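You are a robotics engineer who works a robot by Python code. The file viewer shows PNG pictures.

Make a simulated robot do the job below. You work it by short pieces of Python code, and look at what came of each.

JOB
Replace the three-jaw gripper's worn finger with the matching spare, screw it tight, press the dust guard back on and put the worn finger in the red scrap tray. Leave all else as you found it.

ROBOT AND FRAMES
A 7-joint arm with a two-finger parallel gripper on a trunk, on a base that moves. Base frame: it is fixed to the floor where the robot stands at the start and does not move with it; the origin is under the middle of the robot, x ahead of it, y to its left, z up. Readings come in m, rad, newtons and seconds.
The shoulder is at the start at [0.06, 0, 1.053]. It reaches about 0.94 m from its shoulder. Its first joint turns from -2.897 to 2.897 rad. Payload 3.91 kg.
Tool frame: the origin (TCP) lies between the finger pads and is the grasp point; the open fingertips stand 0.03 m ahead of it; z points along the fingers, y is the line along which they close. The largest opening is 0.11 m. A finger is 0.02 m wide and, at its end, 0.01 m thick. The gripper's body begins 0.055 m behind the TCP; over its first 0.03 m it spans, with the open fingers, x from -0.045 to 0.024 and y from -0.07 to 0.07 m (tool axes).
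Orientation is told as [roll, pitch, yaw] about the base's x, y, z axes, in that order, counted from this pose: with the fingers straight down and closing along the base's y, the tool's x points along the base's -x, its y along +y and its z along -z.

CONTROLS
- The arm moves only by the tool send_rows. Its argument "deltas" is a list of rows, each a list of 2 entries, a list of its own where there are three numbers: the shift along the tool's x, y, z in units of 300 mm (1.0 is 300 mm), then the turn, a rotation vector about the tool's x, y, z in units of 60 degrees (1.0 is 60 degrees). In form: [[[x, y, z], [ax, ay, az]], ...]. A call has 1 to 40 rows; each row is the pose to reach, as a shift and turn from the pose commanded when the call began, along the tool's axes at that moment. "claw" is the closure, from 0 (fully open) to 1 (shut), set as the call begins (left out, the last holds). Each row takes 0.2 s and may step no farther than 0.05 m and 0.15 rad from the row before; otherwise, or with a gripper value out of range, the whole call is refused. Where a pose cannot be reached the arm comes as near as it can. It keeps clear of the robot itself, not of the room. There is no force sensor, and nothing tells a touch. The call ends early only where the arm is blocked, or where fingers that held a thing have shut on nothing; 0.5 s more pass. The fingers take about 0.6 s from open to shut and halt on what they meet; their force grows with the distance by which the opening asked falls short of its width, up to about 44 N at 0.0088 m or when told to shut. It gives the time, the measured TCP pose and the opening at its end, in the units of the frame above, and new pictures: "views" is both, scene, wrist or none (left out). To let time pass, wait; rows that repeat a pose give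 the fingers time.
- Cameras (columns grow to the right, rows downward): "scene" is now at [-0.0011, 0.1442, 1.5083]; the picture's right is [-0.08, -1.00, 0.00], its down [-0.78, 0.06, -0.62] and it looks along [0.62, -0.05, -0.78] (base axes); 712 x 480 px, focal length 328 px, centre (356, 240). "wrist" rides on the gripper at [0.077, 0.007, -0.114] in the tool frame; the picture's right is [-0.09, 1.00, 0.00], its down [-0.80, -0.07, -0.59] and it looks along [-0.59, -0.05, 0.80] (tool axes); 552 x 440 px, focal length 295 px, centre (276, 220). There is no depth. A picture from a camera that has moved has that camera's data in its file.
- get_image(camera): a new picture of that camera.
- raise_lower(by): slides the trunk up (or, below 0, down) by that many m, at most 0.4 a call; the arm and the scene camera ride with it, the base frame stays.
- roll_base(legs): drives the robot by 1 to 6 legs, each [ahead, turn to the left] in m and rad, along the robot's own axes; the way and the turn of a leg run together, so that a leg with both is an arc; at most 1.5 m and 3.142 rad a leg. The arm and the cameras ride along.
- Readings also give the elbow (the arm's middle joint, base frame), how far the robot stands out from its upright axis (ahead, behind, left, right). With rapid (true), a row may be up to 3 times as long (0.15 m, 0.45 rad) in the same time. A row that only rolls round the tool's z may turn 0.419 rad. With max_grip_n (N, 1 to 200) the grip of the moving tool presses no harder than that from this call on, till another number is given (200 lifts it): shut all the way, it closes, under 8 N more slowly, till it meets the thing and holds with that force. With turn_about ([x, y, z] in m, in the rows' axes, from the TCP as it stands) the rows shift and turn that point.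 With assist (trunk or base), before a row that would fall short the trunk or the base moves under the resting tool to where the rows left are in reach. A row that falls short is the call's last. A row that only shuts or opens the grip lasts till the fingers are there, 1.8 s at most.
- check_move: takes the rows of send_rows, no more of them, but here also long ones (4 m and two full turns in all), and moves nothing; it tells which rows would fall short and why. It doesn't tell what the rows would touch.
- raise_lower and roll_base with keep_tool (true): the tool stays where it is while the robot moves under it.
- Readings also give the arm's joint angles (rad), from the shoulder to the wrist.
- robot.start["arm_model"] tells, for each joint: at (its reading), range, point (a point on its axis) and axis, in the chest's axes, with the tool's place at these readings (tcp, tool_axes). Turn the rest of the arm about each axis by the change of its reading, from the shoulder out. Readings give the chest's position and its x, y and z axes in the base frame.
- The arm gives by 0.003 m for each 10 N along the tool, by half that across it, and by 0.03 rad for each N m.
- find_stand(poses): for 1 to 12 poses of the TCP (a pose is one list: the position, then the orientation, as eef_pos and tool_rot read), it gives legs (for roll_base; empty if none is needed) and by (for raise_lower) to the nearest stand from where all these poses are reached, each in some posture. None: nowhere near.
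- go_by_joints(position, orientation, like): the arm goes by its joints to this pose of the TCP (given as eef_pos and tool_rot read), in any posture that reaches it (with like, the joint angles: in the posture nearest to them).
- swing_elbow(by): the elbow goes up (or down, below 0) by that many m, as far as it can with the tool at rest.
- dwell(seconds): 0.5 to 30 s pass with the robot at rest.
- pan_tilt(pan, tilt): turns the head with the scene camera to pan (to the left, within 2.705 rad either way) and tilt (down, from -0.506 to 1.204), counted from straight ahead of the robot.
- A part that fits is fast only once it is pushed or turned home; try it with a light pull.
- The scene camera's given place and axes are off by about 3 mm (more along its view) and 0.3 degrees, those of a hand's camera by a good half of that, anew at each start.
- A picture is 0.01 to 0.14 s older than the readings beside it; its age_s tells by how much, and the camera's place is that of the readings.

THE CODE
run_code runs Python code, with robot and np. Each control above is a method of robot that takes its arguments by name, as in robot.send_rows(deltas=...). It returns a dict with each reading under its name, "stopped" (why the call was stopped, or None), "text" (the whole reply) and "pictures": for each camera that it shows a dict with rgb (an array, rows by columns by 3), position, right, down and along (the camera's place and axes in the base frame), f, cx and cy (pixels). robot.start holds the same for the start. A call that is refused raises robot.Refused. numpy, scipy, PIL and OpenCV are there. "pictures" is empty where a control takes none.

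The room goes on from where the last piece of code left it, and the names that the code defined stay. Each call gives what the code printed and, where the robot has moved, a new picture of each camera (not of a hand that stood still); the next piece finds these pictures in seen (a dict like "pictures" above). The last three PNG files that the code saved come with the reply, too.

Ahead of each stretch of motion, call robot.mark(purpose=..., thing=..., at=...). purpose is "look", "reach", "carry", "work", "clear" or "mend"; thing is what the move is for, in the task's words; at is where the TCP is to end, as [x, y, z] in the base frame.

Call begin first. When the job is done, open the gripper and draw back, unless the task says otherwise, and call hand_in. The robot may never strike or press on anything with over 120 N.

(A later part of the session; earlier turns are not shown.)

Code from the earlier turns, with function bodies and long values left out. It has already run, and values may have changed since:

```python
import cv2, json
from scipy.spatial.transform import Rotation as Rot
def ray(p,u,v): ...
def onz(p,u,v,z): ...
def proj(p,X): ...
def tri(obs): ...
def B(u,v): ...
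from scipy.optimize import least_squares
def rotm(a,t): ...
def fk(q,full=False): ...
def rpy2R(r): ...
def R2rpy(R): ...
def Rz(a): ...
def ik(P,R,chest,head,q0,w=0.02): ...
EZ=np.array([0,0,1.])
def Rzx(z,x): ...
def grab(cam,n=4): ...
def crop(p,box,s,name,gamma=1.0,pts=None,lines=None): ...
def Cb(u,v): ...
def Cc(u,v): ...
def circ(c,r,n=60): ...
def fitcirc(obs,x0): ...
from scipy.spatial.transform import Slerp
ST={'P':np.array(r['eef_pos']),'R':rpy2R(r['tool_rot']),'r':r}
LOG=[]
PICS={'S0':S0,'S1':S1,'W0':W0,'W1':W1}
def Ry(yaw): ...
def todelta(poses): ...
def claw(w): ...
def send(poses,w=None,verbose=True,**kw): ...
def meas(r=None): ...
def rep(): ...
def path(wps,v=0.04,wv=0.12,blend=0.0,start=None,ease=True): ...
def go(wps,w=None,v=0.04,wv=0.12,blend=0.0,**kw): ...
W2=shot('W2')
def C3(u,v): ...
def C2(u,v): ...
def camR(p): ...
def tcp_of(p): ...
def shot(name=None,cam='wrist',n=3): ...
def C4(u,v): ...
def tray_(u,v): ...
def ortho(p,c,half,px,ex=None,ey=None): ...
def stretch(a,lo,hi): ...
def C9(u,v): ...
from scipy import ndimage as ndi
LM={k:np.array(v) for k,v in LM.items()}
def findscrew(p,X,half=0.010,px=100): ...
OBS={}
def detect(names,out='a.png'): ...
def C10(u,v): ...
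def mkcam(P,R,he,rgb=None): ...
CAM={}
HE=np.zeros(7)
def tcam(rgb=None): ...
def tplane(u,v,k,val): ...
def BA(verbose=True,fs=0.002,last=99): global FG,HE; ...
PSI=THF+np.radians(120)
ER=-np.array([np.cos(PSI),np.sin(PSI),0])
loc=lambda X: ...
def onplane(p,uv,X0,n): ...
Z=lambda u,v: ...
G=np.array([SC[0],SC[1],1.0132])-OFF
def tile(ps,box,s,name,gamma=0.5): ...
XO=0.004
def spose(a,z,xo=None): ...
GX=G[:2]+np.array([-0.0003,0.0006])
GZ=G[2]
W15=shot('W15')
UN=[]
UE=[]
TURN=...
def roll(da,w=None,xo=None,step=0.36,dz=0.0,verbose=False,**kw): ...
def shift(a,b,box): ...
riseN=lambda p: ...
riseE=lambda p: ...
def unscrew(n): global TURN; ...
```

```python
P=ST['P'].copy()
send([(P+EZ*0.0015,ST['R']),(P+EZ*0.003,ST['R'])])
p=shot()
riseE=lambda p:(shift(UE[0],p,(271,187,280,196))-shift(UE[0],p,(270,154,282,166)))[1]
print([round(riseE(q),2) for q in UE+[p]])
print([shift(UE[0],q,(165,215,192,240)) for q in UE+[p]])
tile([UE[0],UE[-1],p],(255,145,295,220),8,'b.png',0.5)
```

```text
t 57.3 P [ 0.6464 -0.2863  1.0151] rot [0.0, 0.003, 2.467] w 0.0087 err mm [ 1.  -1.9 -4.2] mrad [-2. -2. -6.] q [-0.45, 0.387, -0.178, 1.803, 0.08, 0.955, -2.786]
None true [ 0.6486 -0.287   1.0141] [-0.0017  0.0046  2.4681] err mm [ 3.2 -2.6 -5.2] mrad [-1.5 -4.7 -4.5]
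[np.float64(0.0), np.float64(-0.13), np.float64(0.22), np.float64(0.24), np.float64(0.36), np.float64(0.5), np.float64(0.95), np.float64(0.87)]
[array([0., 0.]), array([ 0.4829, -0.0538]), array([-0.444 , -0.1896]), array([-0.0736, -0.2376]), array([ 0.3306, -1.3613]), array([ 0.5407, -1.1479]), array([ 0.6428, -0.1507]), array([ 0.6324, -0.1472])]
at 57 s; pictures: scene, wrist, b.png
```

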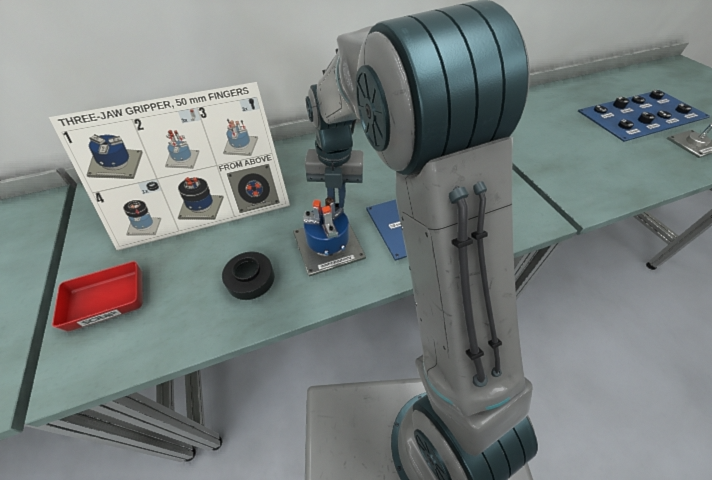

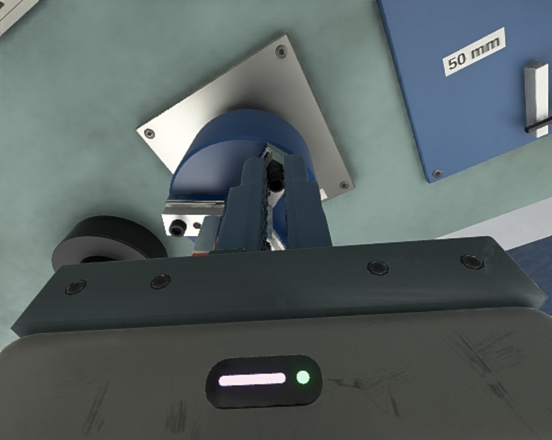

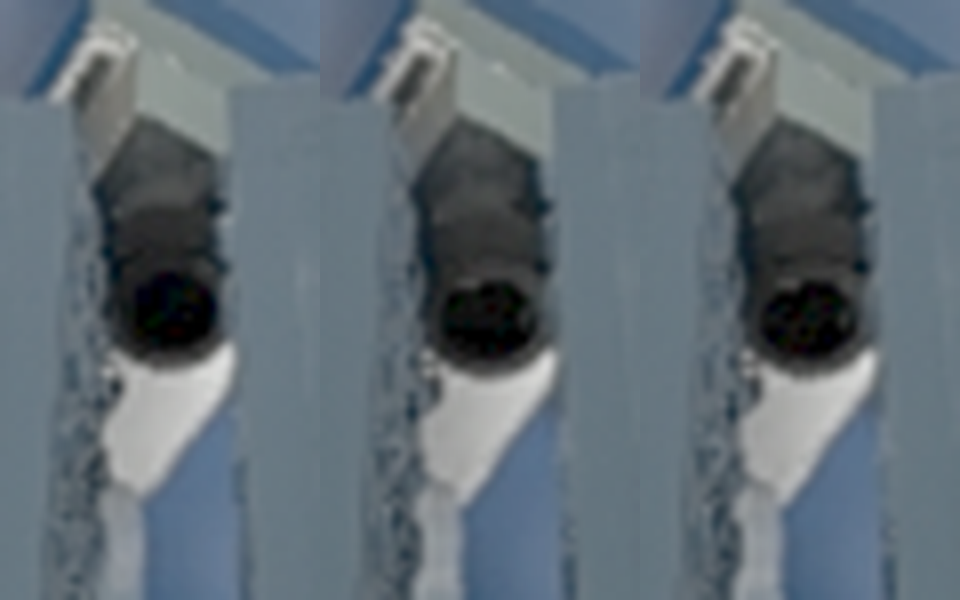

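```python
send([(P-EZ*0.001,ST['R'])],verbose=False)
roll(-1.32,w=0.018)
def unscrew(n):
    global TURN
    for i in range(n):
        UN.append(shot());print('riseN',riseN(UN[-1]))
        roll(1.32,w=0,dz=0.0025);TURN+=1.32
        UE.append(shot());e=riseE(UE[-1]);print('turns',TURN/2/np.pi,'riseE',e)
        if e-riseE(UE[-2])>0.8 or i==n-1:break
        roll(-1.32,w=0.018,dz=-0.00229)
unscrew(5)
tile(UN[-4:],(257,145,297,210),8,'a.png',0.5)
tile(UE[-4:],(255,145,295,220),8,'b.png',0.5)
```

```text
None true [ 0.642  -0.2889  1.0153] [-0.0036 -0.0037  1.149 ] err mm [ 1.4 -3.3  0.1] mrad [ 1.9 -4.8 -3.5]
riseN 0.8485564491182584
None true [ 0.6472 -0.2864  1.0147] [-0.002   0.0022  2.4739] err mm [ 1.8 -1.9 -3. ] mrad [ 0.2 -3.   1.4]
turns 1.7586621211654436 riseE 0.7993131793058563
None true [ 0.642  -0.2888  1.016 ] [0.0014 0.0003 1.1517] err mm [ 1.4 -3.2  0.5] mrad [ 0.4  1.4 -0.8]
riseN 0.9097064631176142
None true [ 0.648  -0.2883  1.0155] [0.0002 0.002  2.4683] err mm [ 2.6 -3.9 -2.4] mrad [-1.4 -1.5 -4.3]
turns 1.9687466460467455 riseE 0.6909072276880039
None true [ 0.6433 -0.2894  1.0141] [-0.0039 -0.0014  1.1481] err mm [ 2.7 -3.8 -1.5] mrad [-0.4 -4.2 -4.5]
riseN 1.2945104883224254
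None true [ 0.6482 -0.2862  1.015 ] [0.0029 0.0033 2.4735] err mm [ 2.8 -1.8 -3.1] mrad [-4.3 -0.7  0.9]
turns 2.1788311709280475 riseE 1.3386357115088496
None true [ 0.6429 -0.2885  1.0143] [ 0.0002 -0.0031  1.1476] err mm [ 2.3 -2.9 -1.5] mrad [ 2.9 -1.1 -5. ]
riseN 1.5021063235082512
None true [ 0.6469 -0.2865  1.0156] [ 0.0051 -0.0025  2.4701] err mm [ 1.5 -2.1 -2.8] mrad [-2.4  5.1 -2.5]
turns 2.388915695809349 riseE 1.5013572686260266
None true [ 0.643  -0.2879  1.0167] [ 0.0013 -0.0006  1.1482] err mm [ 2.4 -2.3  0.6] mrad [ 1.1  1.  -4.3]
riseN 1.2360277056570639
None true [ 0.6472 -0.2853  1.0165] [ 0.0036 -0.0029  2.4714] err mm [ 1.8 -0.8 -2.1] mrad [-1.   4.5 -1.1]
turns 2.5990002206906513 riseE 1.4445821189459789
at 77 s; pictures: scene, wrist, a.png, b.png
```

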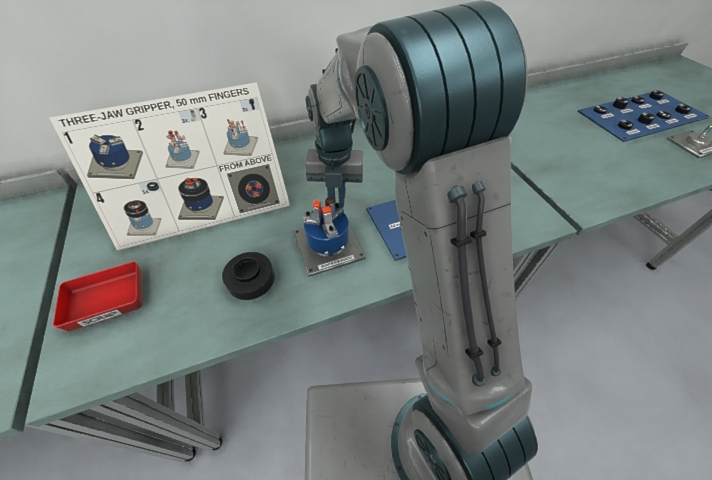

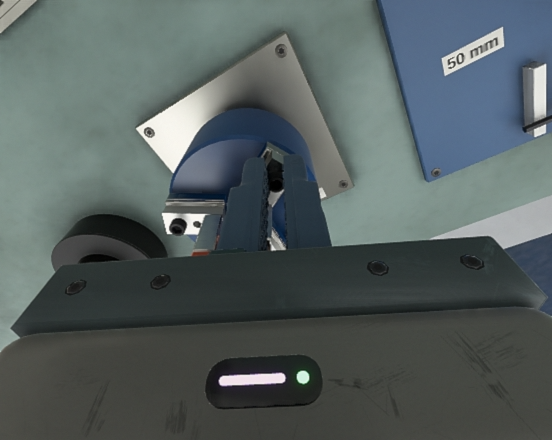

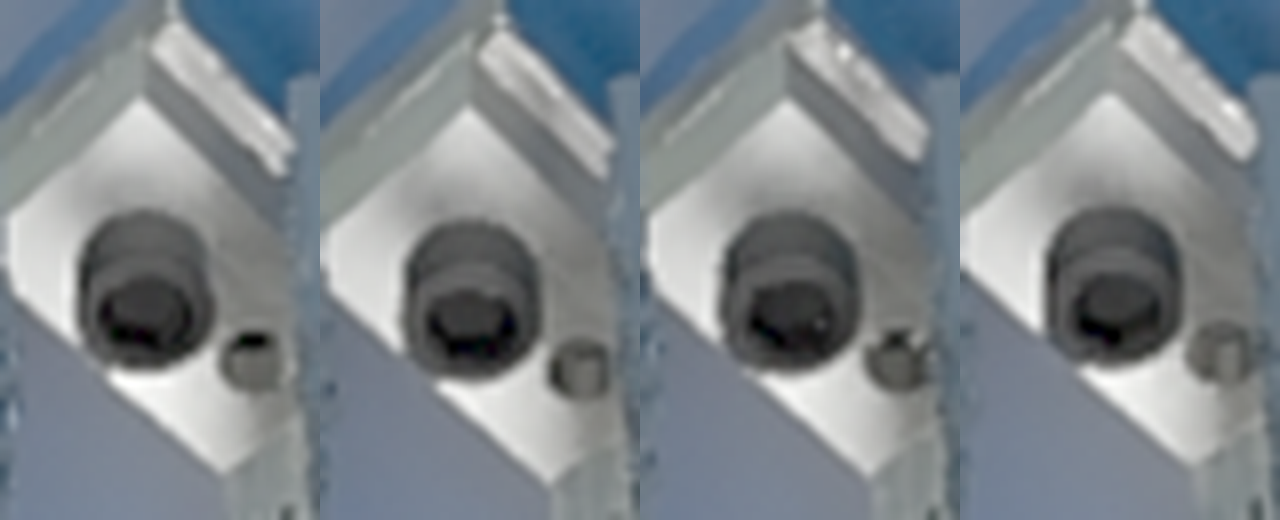

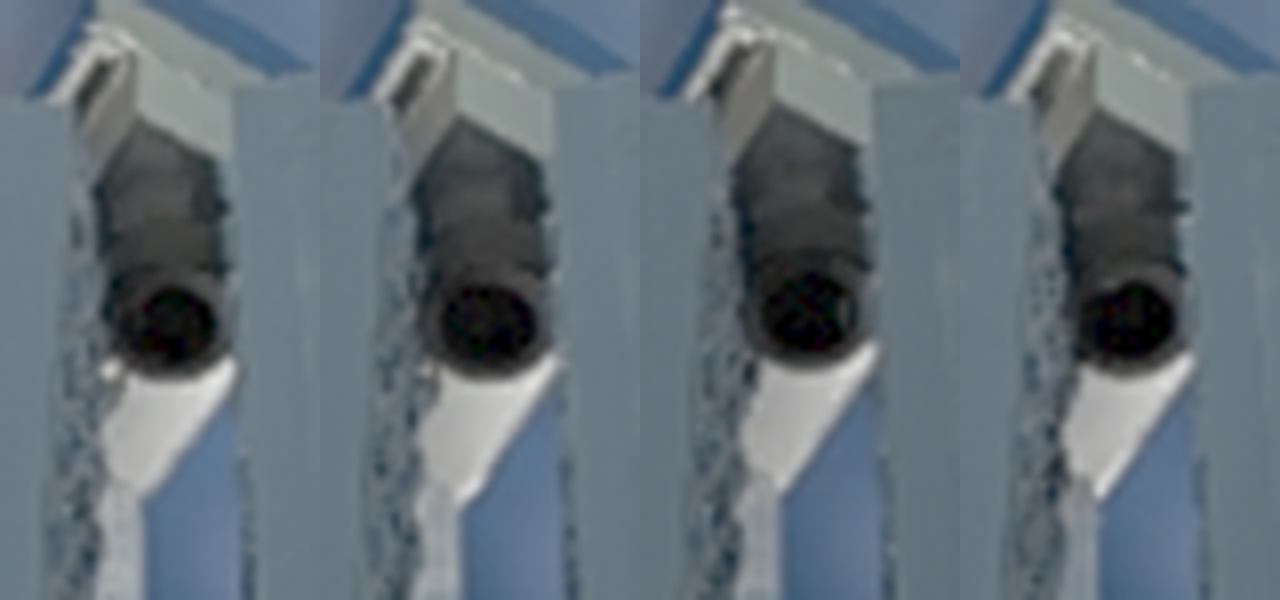

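```python
roll(-1.32,w=0.018,dz=-0.00229)
unscrew(5)
tile(UN[-4:],(257,145,297,210),8,'a.png',0.5)
tile(UE[-4:],(255,145,295,220),8,'b.png',0.5)
```

```text
None true [ 0.6427 -0.2901  1.0183] [-0.0006 -0.0024  1.1478] err mm [ 2.1 -4.5  2. ] mrad [ 2.  -1.5 -4.8]
riseN 1.8878676923181494
None true [ 0.6488 -0.2869  1.0151] [0.0017 0.0033 2.4686] err mm [ 3.4 -2.5 -3.7] mrad [-3.3 -1.6 -4. ]
turns 2.809084745571953 riseE 1.570001348914278
None true [ 0.6424 -0.2874  1.0162] [ 0.0004 -0.0025  1.1497] err mm [ 1.8 -1.9 -0.3] mrad [ 2.5 -0.7 -2.9]
riseN 2.1517254794915006
None true [ 0.647  -0.2877  1.0156] [ 0.0007 -0.0025  2.472 ] err mm [ 1.6 -3.2 -3.4] mrad [ 1.   2.4 -0.6]
turns 3.019169270453255 riseE 1.721745931646934
None true [ 0.6424 -0.2898  1.0161] [-0.0045 -0.0011  1.1438] err mm [ 1.7 -4.2 -0.6] mrad [-0.9 -4.6 -8.8]
riseN 2.2097911323515356
None true [ 0.6485 -0.2875  1.0146] [0.0031 0.003  2.4691] err mm [ 3.1 -3.1 -4.6] mrad [-4.3 -0.4 -3.5]
turns 3.229253795334557 riseE 1.909095548607781
None true [ 0.6419 -0.2884  1.0156] [-0.0005 -0.0014  1.1506] err mm [ 1.3 -2.8 -1.3] mrad [ 1.1 -1.  -2. ]
riseN 2.4927652003820886
None true [ 0.6472 -0.2871  1.0172] [-0.0029 -0.0019  2.4724] err mm [ 1.8 -2.7 -2.3] mrad [ 3.5 -0.4 -0.2]
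turns 3.439338320215859 riseE 1.80236324399256
None true [ 0.6415 -0.2887  1.0171] [ 0.0009 -0.0049  1.1492] err mm [ 0.9 -3.1 -0.1] mrad [ 4.8 -1.1 -3.4]
riseN 2.606154027339157
None true [ 0.647  -0.2872  1.0164] [ 0.0029 -0.0028  2.4737] err mm [ 1.6 -2.8 -3.2] mrad [-0.5  4.   1.1]
turns 3.6494228450971606 riseE 2.1675326375940127
at 95 s; pictures: scene, wrist, a.png, b.png
```

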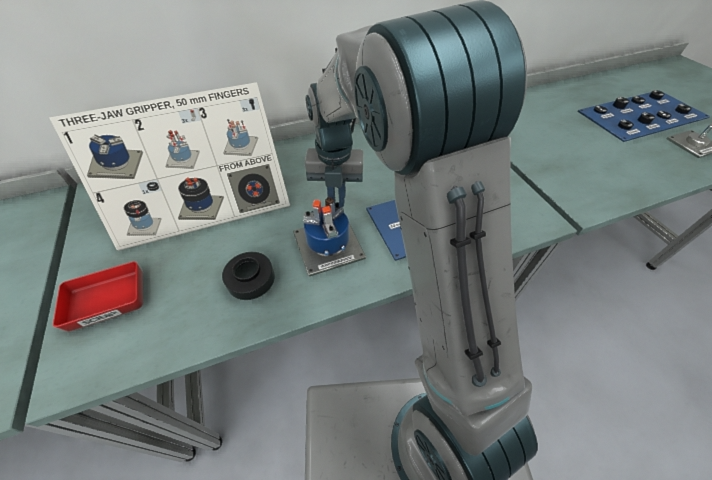

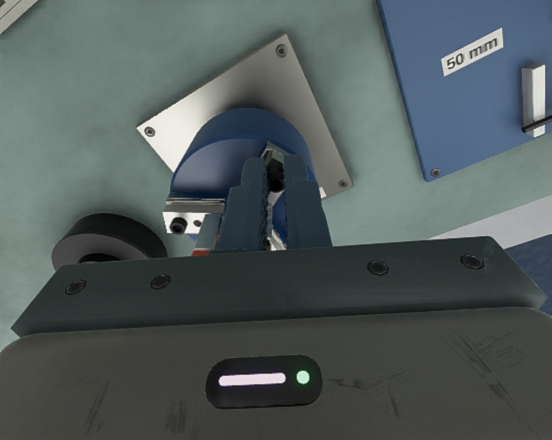

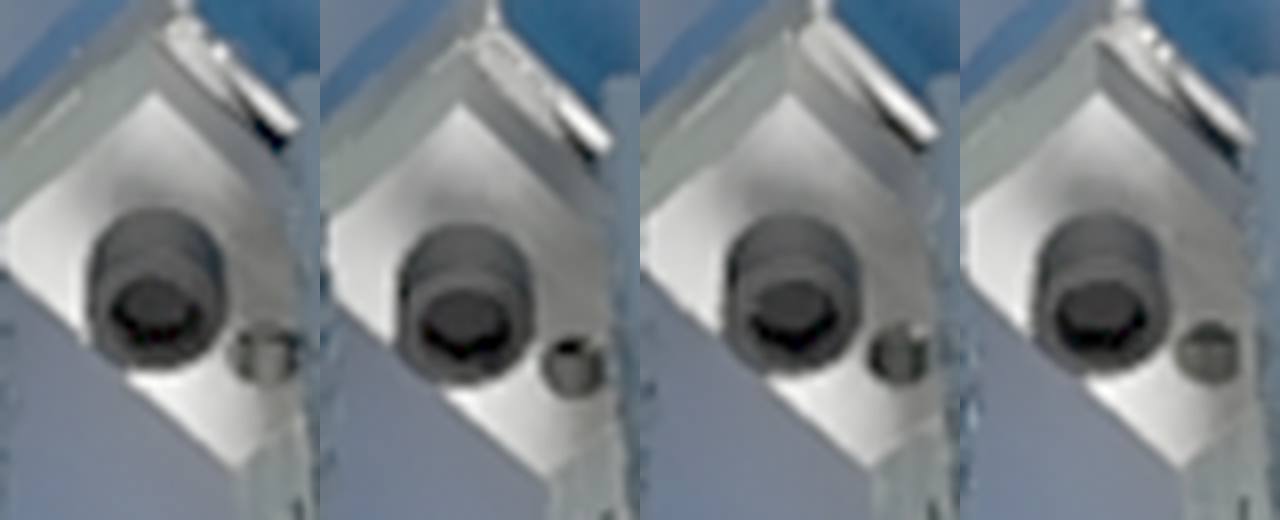

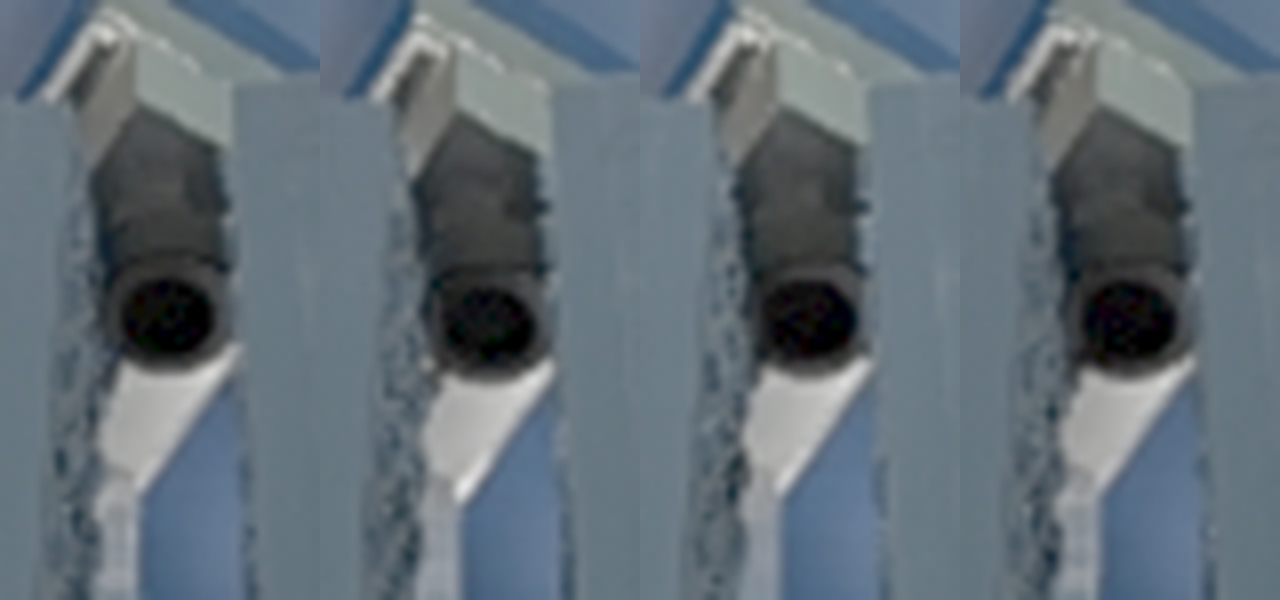

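```python
roll(-1.32,w=0.018,dz=-0.00229)
unscrew(8)
tile(UN[-4:],(257,145,297,210),8,'a.png',0.5)
tile(UE[-4:],(255,145,295,220),8,'b.png',0.5)
```

```text
None true [ 0.6418 -0.2886  1.0175] [-0.0014  0.      1.1512] err mm [ 1.1 -3.   0.2] mrad [-0.6 -1.2 -1.4]
riseN 2.8576889988814984
None true [ 0.6474 -0.2866  1.0176] [-0.0012 -0.0002  2.471 ] err mm [ 2.  -2.2 -2.2] mrad [ 1.1 -0.6 -1.6]
turns 3.8595073699784628 riseE 2.1935647868132677
None true [ 0.6425 -0.2886  1.0167] [-0.0031 -0.0016  1.1479] err mm [ 1.8 -3.  -0.8] mrad [ 0.2 -3.5 -4.6]
riseN 2.6295545109212384
None true [ 0.6473 -0.2871  1.0174] [ 0.0025 -0.0042  2.476 ] err mm [ 1.9 -2.7 -2.7] mrad [0.7 4.8 3.4]
turns 4.069591894859765 riseE 2.677533632993308
None true [ 0.642  -0.2886  1.0165] [ 0.0001 -0.0017  1.1469] err mm [ 1.4 -3.  -1.2] mrad [ 1.6 -0.6 -5.7]
riseN 2.2805433081748037
None true [ 0.6476 -0.287   1.0174] [-0.0045  0.0015  2.4736] err mm [ 2.2 -2.5 -2.8] mrad [ 2.6 -3.9  1. ]
turns 4.279676419741066 riseE 2.330145999488381
None true [ 0.6414 -0.2899  1.0165] [ 0.0003 -0.0006  1.1505] err mm [ 0.7 -4.3 -1.4] mrad [ 0.6 -0.  -2. ]
riseN 2.582300154027138
None true [ 0.6488 -0.2882  1.017 ] [0.0025 0.0024 2.4729] err mm [ 3.4 -3.8 -3.5] mrad [-3.4 -0.3  0.3]
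turns 4.489760944622368 riseE 2.592476042479231
None true [ 0.6424 -0.2886  1.0176] [-0.0004 -0.0023  1.1486] err mm [ 1.7 -3.1 -0.6] mrad [ 2.  -1.3 -4. ]
riseN 3.621990165675414
None true [ 0.648  -0.288   1.0178] [-0.0003  0.0003  2.4736] err mm [ 2.6 -3.5 -2.9] mrad [ 0.  -0.4  1.1]
turns 4.69984546950367 riseE 2.9295843660652032
None true [ 0.6421 -0.2882  1.0164] [-0.0025 -0.0008  1.1483] err mm [ 1.5 -2.6 -2. ] mrad [-0.2 -2.6 -4.3]
riseN 3.8357068875809435
None true [ 0.6475 -0.2867  1.0176] [ 0.0022 -0.0009  2.473 ] err mm [ 2.1 -2.2 -3.3] mrad [-1.1  2.1  0.4]
turns 4.909929994384972 riseE 3.0827473423131
None true [ 0.6425 -0.2888  1.017 ] [-0.0025 -0.0027  1.1485] err mm [ 1.9 -3.2 -1.6] mrad [ 1.4 -3.4 -4. ]
riseN 3.4518752617811455
None true [ 0.6465 -0.2862  1.0205] [ 0.0018 -0.0021  2.475 ] err mm [ 1.1 -1.7 -0.6] mrad [-0.1  2.8  2.4]
turns 5.120014519266274 riseE 6.1856352594621695
at 122 s; pictures: scene, wrist, a.png, b.png
```

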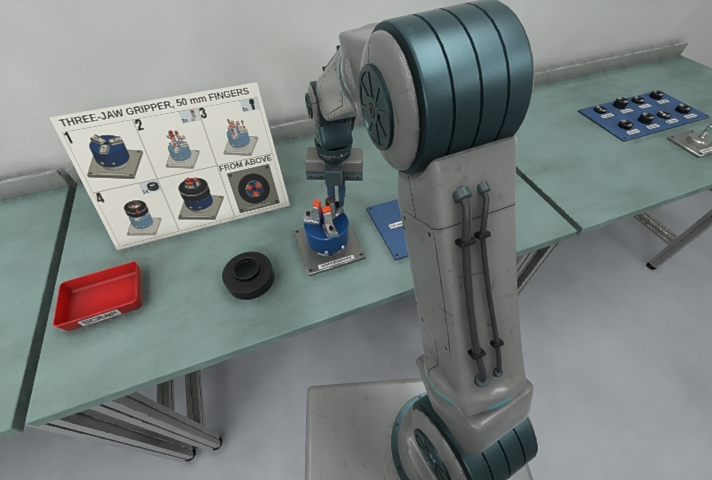

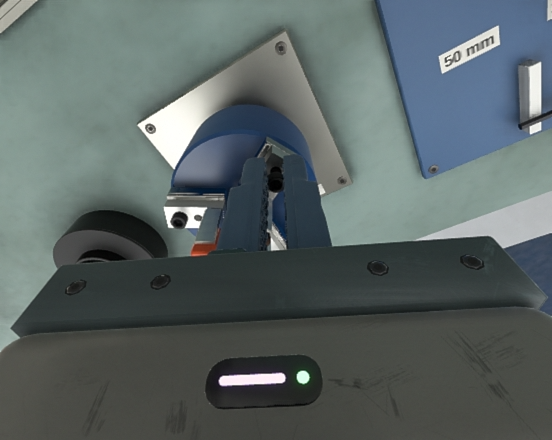

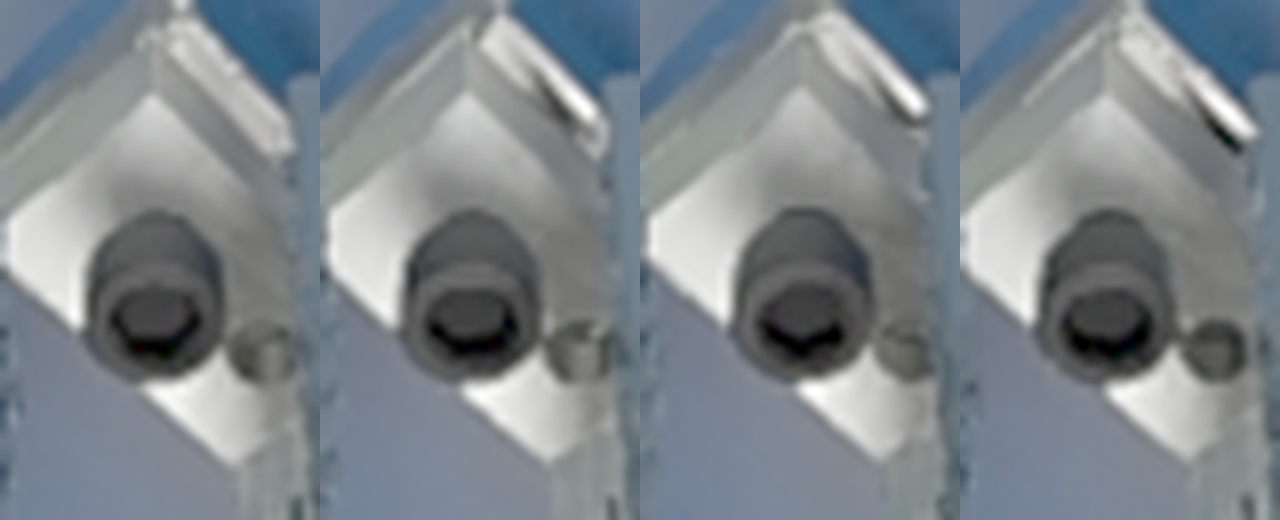

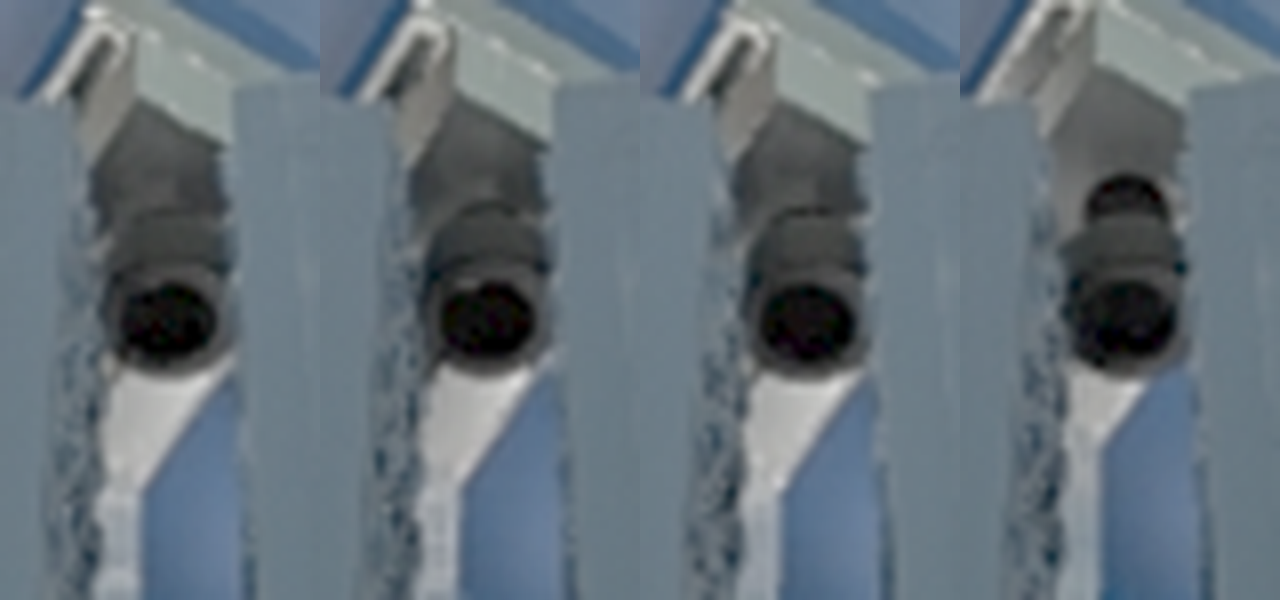

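```python
PICS['W16']=UE[0];PICS['W17']=UE[-1]
def detect2(names,bad=(),out='b.png'):
    detect(names,out)
    for n in names:
        for k in list(LM):
            if (n,k) in OBS and k[0] in 'pm':
                p=PICS[n];c=mkcam((p['P']+p['mP'])/2,p['R'],HE)
                if np.linalg.norm(proj(c,LM[k])-OBS[(n,k)])>3.5 or (n,k) in bad:print('drop',n,k);OBS.pop((n,k))
detect2(['W14','W15','W16','W17'],out=None)
BA(last=5)
c=CAM['W2']
H1=onz(c,*C2(203,497),0.8955);H2=onz(c,*C2(236,500),0.8955);e=onz(c,*C2(173,472),0.8955)-onz(c,*C2(257,479),0.8955)
print(H1,H2,np.degrees(np.arctan2(e[1],e[0])))
PS=np.arctan2(-e[1],-e[0])
FREE_CMD=(ST['P'].copy(),ST['R'].copy())
robot.mark(purpose="carry",thing="screw",at=[H1[0],H1[1],0.932])
P=ST['P'].copy()
send([(P+EZ*d,ST['R']) for d in (0.002,0.005,0.010,0.016)])
W18=shot('W18',n=6)
tile([UE[-1],W18],(250,125,300,215),10,'a.png',0.5)
```

```text
drop W14 pFL
drop W15 pFL
he [-3.1452 -0.8628  2.7603 -3.7624 -0.4139  1.0625  1.268 ] sd [0.3662 0.2024 0.4645 0.8906 1.455  1.2526 1.8317] [0.0093 0.001 ]
W11 [ 0.6429 -0.2844  1.0132] -cam [-0.8  1.6 -0.7] -eef [ 0.4  0.3 -0.2] -cmd [ 0.3 -1.9 -1. ] [ 0.   0.8 -0.5]
W14 [ 0.6439 -0.2849  1.0143] -cam [-1.2  0.3 -0.4] -eef [0.5 0.1 0.9] -cmd [ 1.4 -2.4  0.1] [ 1.6 -0.4 -0.4]
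W15 [ 0.6407 -0.2867  1.0123] -cam [ 0.1 -0.4 -1.4] -eef [0.  0.2 0.4] -cmd [ 0.1 -1.1 -1.9] [ 0.4 -1.3  2.6]
W16 [ 0.6461 -0.2864  1.0133] -cam [-0.8  0.2  0.1] -eef [ 0.7 -0.3  0.8] -cmd [ 0.7 -2.  -0.9] [ 0.6  0.4 -1.8]
W17 [ 0.6455 -0.2863  1.0207] -cam [-1.  -0.1  0.1] -eef [ 1.  -0.5  0.2] -cmd [ 0.1 -1.8 -0.4] [ 0.3 -0.4 -0.8]
{'pFL': array([ 0.5897, -0.1717,  0.8895]), 'pFR': array([ 0.5581, -0.2896,  0.8896]), 'pBL': array([ 0.7078, -0.2034,  0.8895]), 'pBR': array([ 0.6762, -0.3213,  0.8895]), 'mFL': array([ 0.5085, -0.3573,  0.8877]), 'mBL': array([ 0.6652, -0.3995,  0.8877]), 'mFR': array([ 0.4507, -0.5723,  0.8877]), 'scr': array([ 0.643 , -0.284 ,  0.9872]), 'crk': array([ 0.6365, -0.2665,  1.023 ])}
big {('W9', 'scr'): array([0.39, 0.53]), ('W10', 'crk'): array([-0.57,  0.18]), ('W15', 'pBL'): array([ 1.4 , -0.49]), ('W15', 'pBR'): array([-0.51,  0.49])}
[ 0.5497 -0.5649  0.8955] [ 0.5546 -0.555   0.8955] -115.48956847349852
t 122.9 P [ 0.6458 -0.2876  1.0355] rot [0.002, -0.002, 2.47] w 0.0084 err mm [ 0.4 -3.2 -1.6] mrad [-0.  3. -3.] q [-0.435, 0.365, -0.159, 1.77, 0.066, 1.014, -2.777]
W18 true [ 0.6468 -0.2872  1.0363] [ 0.0032 -0.0013  2.4712] err mm [ 1.4 -2.8 -0.8] mrad [-1.7  3.  -1.3]
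at 123 s; pictures: scene, wrist, a.png
```

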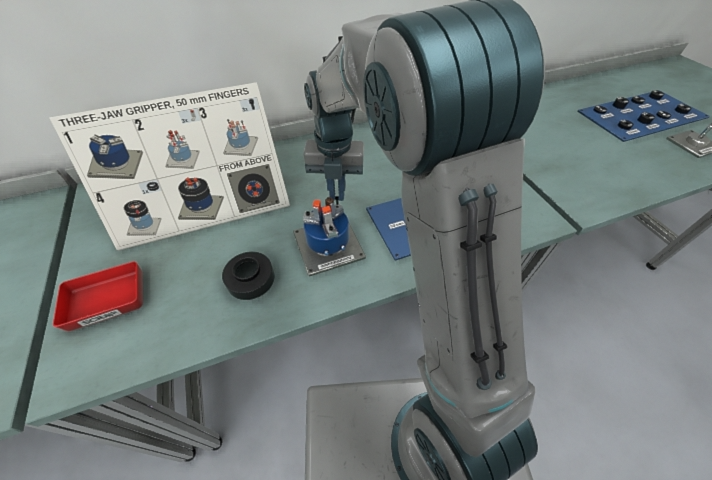

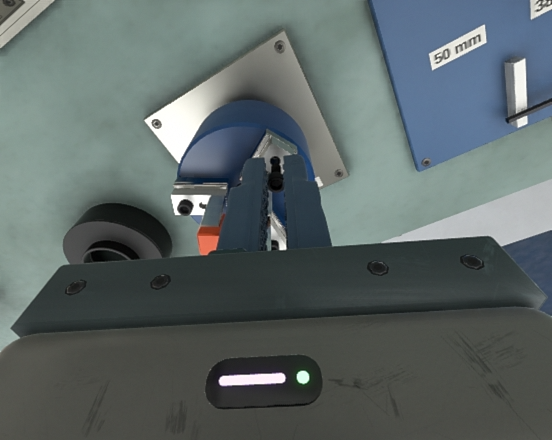

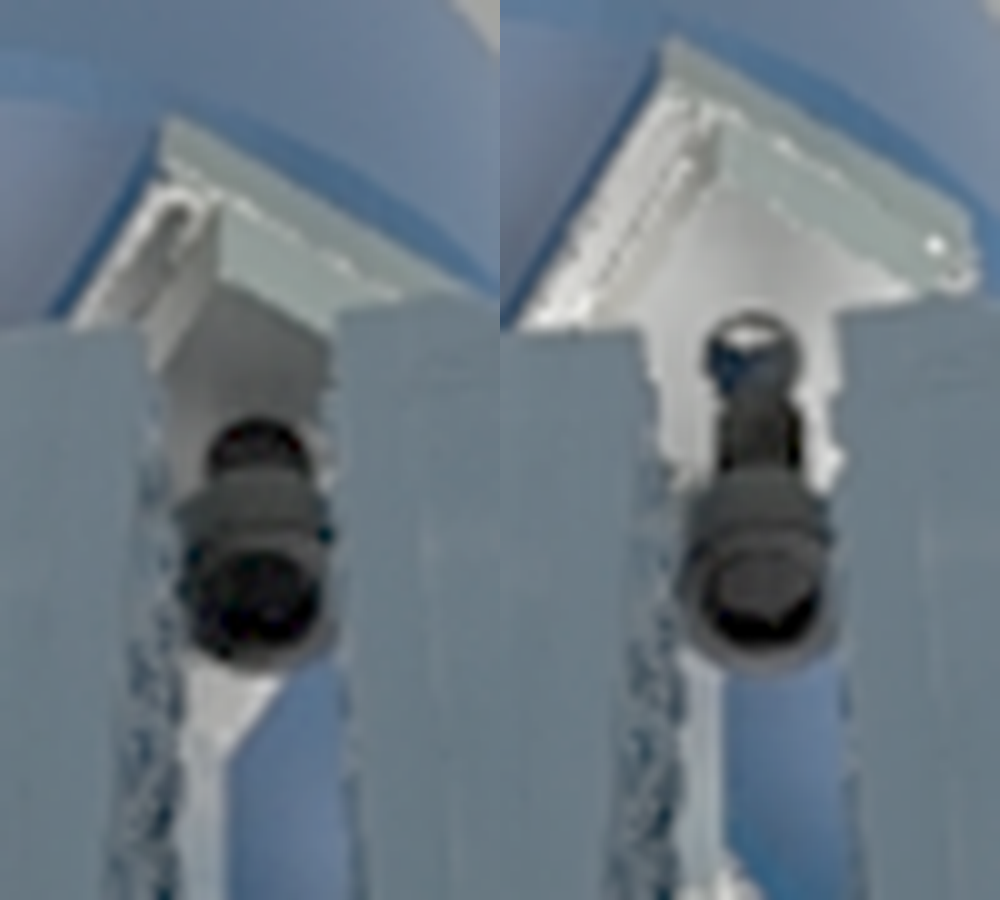

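```python
OBS.pop(('W15','pBL'),None)
SH=tplane(276,185,2,0.0254);print(SH,tplane(276,164.2,0,SH[0]+0.0027),tplane(276,172,0,SH[0]+0.005))
P=ST['P'].copy();Rs=Ry(PS)
OFF=np.array([0.0003,-0.0015,-0.0007])
tgt=H1-Rs@np.array([SH[0],SH[1],0]);tgt[2]=0.8955+0.0254+0.020+0.012
go([(P+ER*0.03+EZ*0.012,ST['R']),(tgt-OFF+EZ*0.045,Rs),(tgt-OFF,Rs)],blend=0.8)
W19=shot('W19',n=6)
crop(W19,(235,110,315,230),8,'a.png',0.6)
detect2(['W18','W19'])
```

```text
[-0.0046 -0.0001  0.0254] [-0.0019  0.0002  0.0447] [0.0004 0.0003 0.0305]
t 126.4 P [ 0.5454 -0.5703  0.9516] rot [-0.003, 0.003, 1.124] w 0.0084 err mm [-1.9 -2.9 -2. ] mrad [-4. -1. -2.] q [-0.086, 0.663, -0.504, 1.628, 0.372, 0.944, -2.232]
W19 true [ 0.5469 -0.5707  0.9525] [-0.003   0.0033  1.1237] err mm [-0.4 -3.3 -1.1] mrad [-4.3 -1.3 -2.3]
at 126 s; pictures: scene, wrist, a.png, b.png
```

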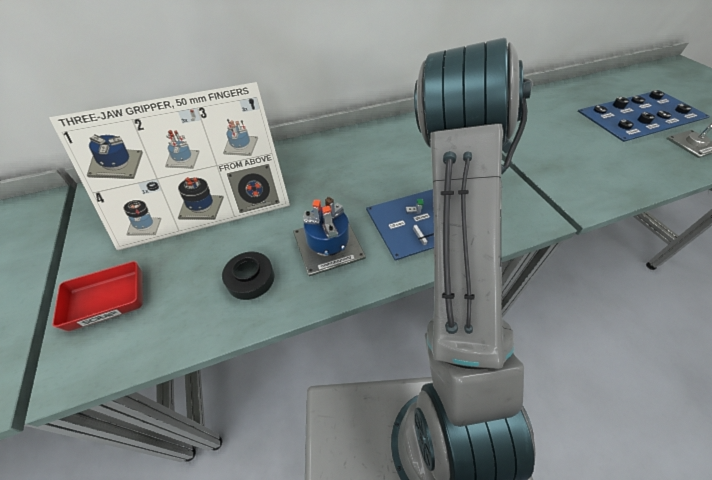

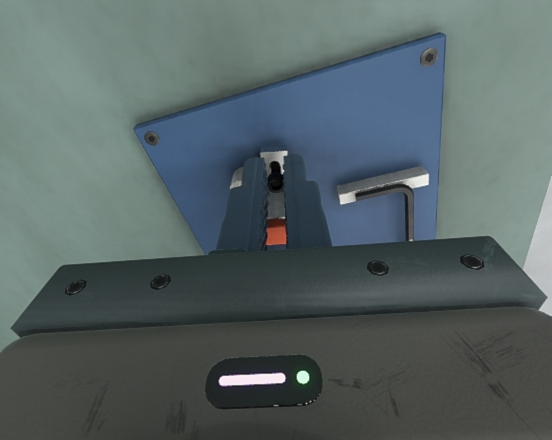

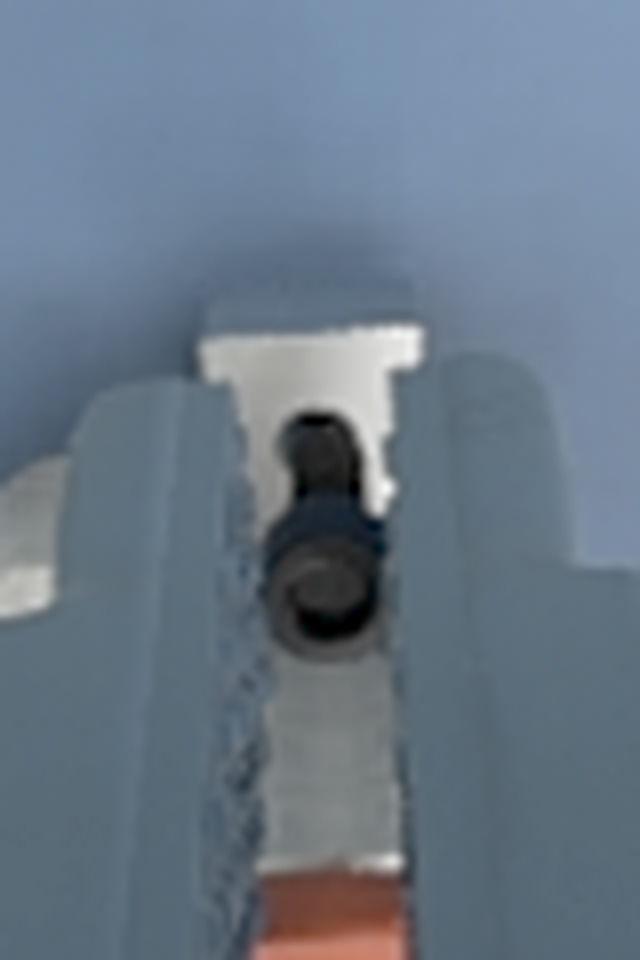

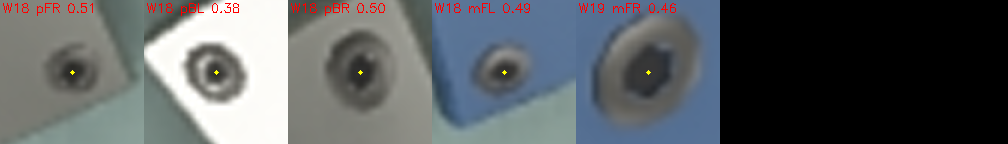

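```python
LM['mBR']=LM['mBL']+LM['mFR']-LM['mFL']
def cal(p):return mkcam((p['P']+p['mP'])/2,Slerp([0,1],Rot.from_matrix([p['R'],p['mR']]))(0.5).as_matrix(),HE,p['rgb'])
def locate(p,name=None,extra={},verbose=True):
    c=cal(p);ob=dict(extra)
    for k,X in LM.items():
        if k[0] not in 'pm' or (X-c['position'])@c['along']<0.02:continue
        uv=proj(c,X)
        if not(6<uv[0]<546 and 6<uv[1]<258-uv[0]*0.055):continue
        q,sc,a=findscrew(c,X,0.007,70)
        if q is not None and sc>0.3 and np.linalg.norm(q-uv)<3.5:ob[k]=q
    def mk(x):return mkcam(c['P']+x[:3],Rot.from_rotvec(x[3:]).as_matrix()@c['R'],HE,p['rgb'])
    def f(x):
        cc=mk(x);return np.concatenate([x[:3]/0.0005,x[3:]/0.001]+[(proj(cc,LM[k])-q)/0.22 for k,q in ob.items()])
    s=least_squares(f,np.zeros(6),x_scale=0.001,loss='soft_l1',f_scale=2);cc=mk(s.x)
    if name:
        for k,q in ob.items():OBS[(name,k)]=np.array(q)
        CAM[name]=cc
    if verbose:print('loc',cc['P'],'-cmd',np.round((cc['P']-p['cP'])*1e3,1),np.round(Rot.from_matrix(cc['R']@p['cR'].T).as_rotvec()*1e3,1),{k:np.round(proj(cc,LM[k])-q,1) for k,q in ob.items()})
    return cc
c=locate(W19,'W19')
C19=lambda u,v:(235+u/8,110+v/8)
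print(tri([(c,*C19(424,323)),(CAM['W2'],*C2(173,472))]))
for z in (0.8945,0.8955,0.8965):
    a,b=onz(c,*C19(198,339),z),onz(c,*C19(424,323),z);m=(a+b)/2;n=np.cross(b-a,EZ);n/=np.linalg.norm(n)
    print(z,np.linalg.norm(a-b),n,m+n*0.009,onz(c,*C19(316,410),z)+n*0.0033,onz(CAM['W2'],*C2(203,497),z))
print('tip',c['P']+c['R']@np.array([SH[0],SH[1],0.045]))
print(onplane(c,C19(310,283),m,n))
crop(W2,(150,145,205,205),16,'a.png')
```

```text
loc [ 0.5455 -0.5705  0.951 ] -cmd [-1.8 -3.1 -2.6] [-4.  -1.1 -2.4] {'mFR': array([-0.,  0.]), 'mBR': array([ 0.1, -0.1])}
(array([ 0.5381, -0.5688,  0.8963]), [array([-0.16,  0.13]), array([-0.07, -0.11])])
0.8945 0.01708696945023397 [ 0.446  0.895 -0.   ] [ 0.5499 -0.5639  0.8945] [ 0.5503 -0.5633  0.8945] [ 0.55   -0.5654  0.8945]
0.8955 0.016985400269549606 [ 0.446  0.895 -0.   ] [ 0.5497 -0.5643  0.8955] [ 0.5501 -0.5637  0.8955] [ 0.5497 -0.5649  0.8955]
0.8965 0.016883831088865243 [ 0.446  0.895 -0.   ] [ 0.5495 -0.5646  0.8965] [ 0.5499 -0.5641  0.8965] [ 0.5494 -0.5644  0.8965]
tip [ 0.5477 -0.5666  0.906 ]
[ 0.5455 -0.5727  0.8873]
at 126 s; pictures: a.png
```

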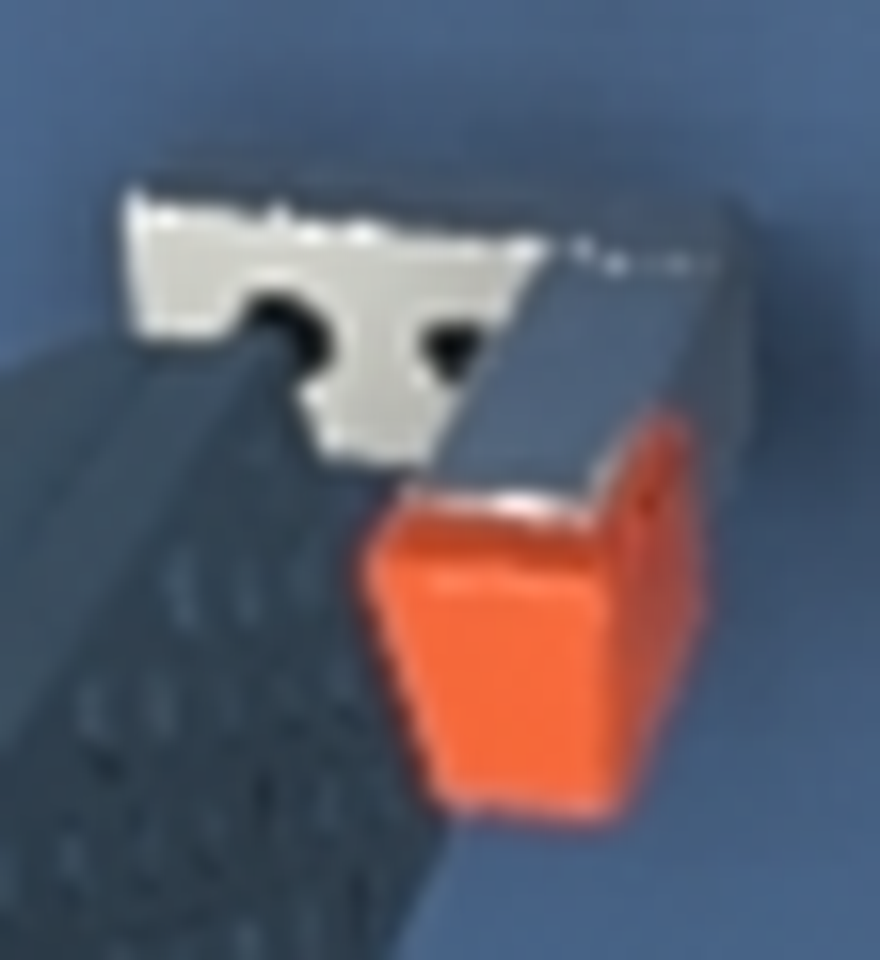

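```python
HS=np.array([0.5498,-0.5642,0.896]);TIP=np.array([SH[0],SH[1],0.045])
def nudge(d,n=2,R=None,**kw):
    P=ST['P'].copy();Ra=ST['R'];rv=Rot.from_matrix((Ra if R is None else R)@Ra.T).as_rotvec()
    return send([(P+np.array(d)*(i+1)/n,Rot.from_rotvec(rv*(i+1)/n).as_matrix()@Ra) for i in range(n)],**kw)
nudge([0.002,0.0022,-0.008],3)
W20=shot('W20',n=6);c=locate(W20,'W20');print('tip-hole',(c['P']+c['R']@TIP-HS)*1e3)
crop(W20,(245,140,305,210),12,'a.png',0.6,lines=[proj(c,circ(HS,0.0033))])
```

```text
t 127.4 P [ 0.5475 -0.5666  0.9451] rot [-0.003, 0.003, 1.124] w 0.0084 err mm [-1.8 -1.4 -0.5] mrad [-4. -1. -2.] q [-0.087, 0.672, -0.497, 1.635, 0.377, 0.929, -2.229]
W20 true [ 0.5495 -0.5677  0.9441] [-0.0026  0.0038  1.1241] err mm [ 0.2 -2.5 -1.5] mrad [-4.6 -0.7 -1.8]
loc [ 0.5478 -0.5679  0.9441] -cmd [-1.5 -2.7 -1.5] [-4.4 -0.9 -2. ] {'mFR': array([-0., -0.]), 'mBR': array([ 0. , -0.1])}
tip-hole [0.1617 0.132  3.1192]
at 127 s; pictures: scene, wrist, a.png
```

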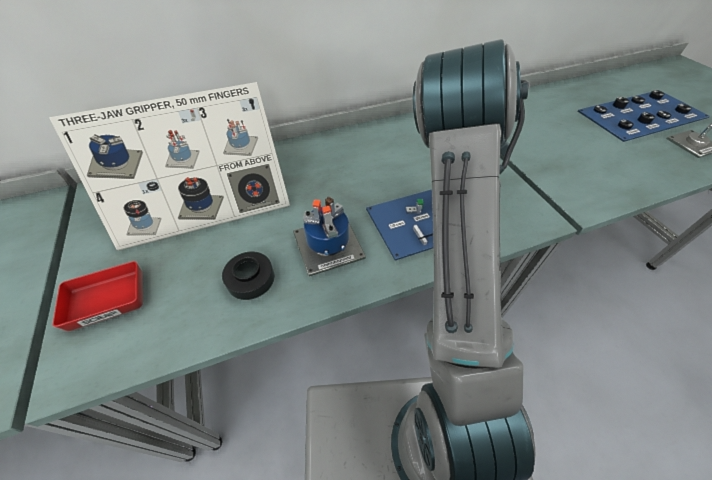

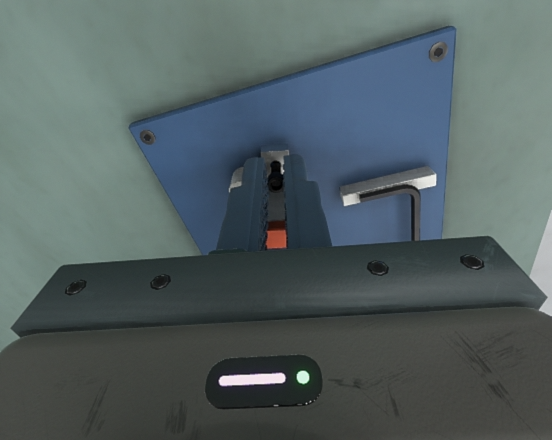

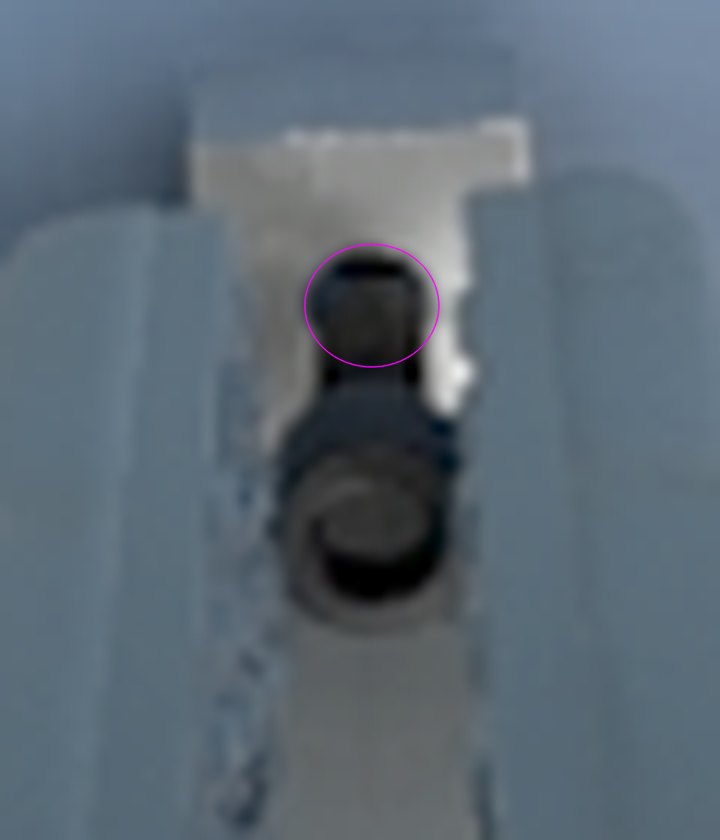

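```python
P=ST['P']+np.array([0.0002,-0.0001,0])
send([(P-EZ*d,ST['R']) for d in (0.0015,0.003,0.005,0.008,0.0105)])
W21=shot('W21',n=6);c=locate(W21,'W21');print('tip-hole',(c['P']+c['R']@TIP-HS)*1e3)
tile([W20,W21],(245,135,305,255),8,'a.png',0.6)
```

```text
t 128.7 P [ 0.5477 -0.5667  0.9339] rot [-0.003, 0.003, 1.124] w 0.0084 err mm [-1.8 -1.4 -1.2] mrad [-4. -1. -2.] q [-0.08, 0.686, -0.489, 1.641, 0.382, 0.908, -2.232]
W21 true [ 0.5503 -0.5673  0.9341] [-0.0026  0.0035  1.1249] err mm [ 0.7 -1.9 -1. ] mrad [-4.3 -0.8 -1.1]
loc [ 0.5484 -0.5679  0.9337] -cmd [-1.1 -2.5 -1.4] [-4.2 -1.  -1.4] {'mFR': array([-0., -0.]), 'mBR': array([ 0., -0.])}
tip-hole [ 0.7409  0.1847 -7.3318]
at 129 s; pictures: scene, wrist, a.png
```

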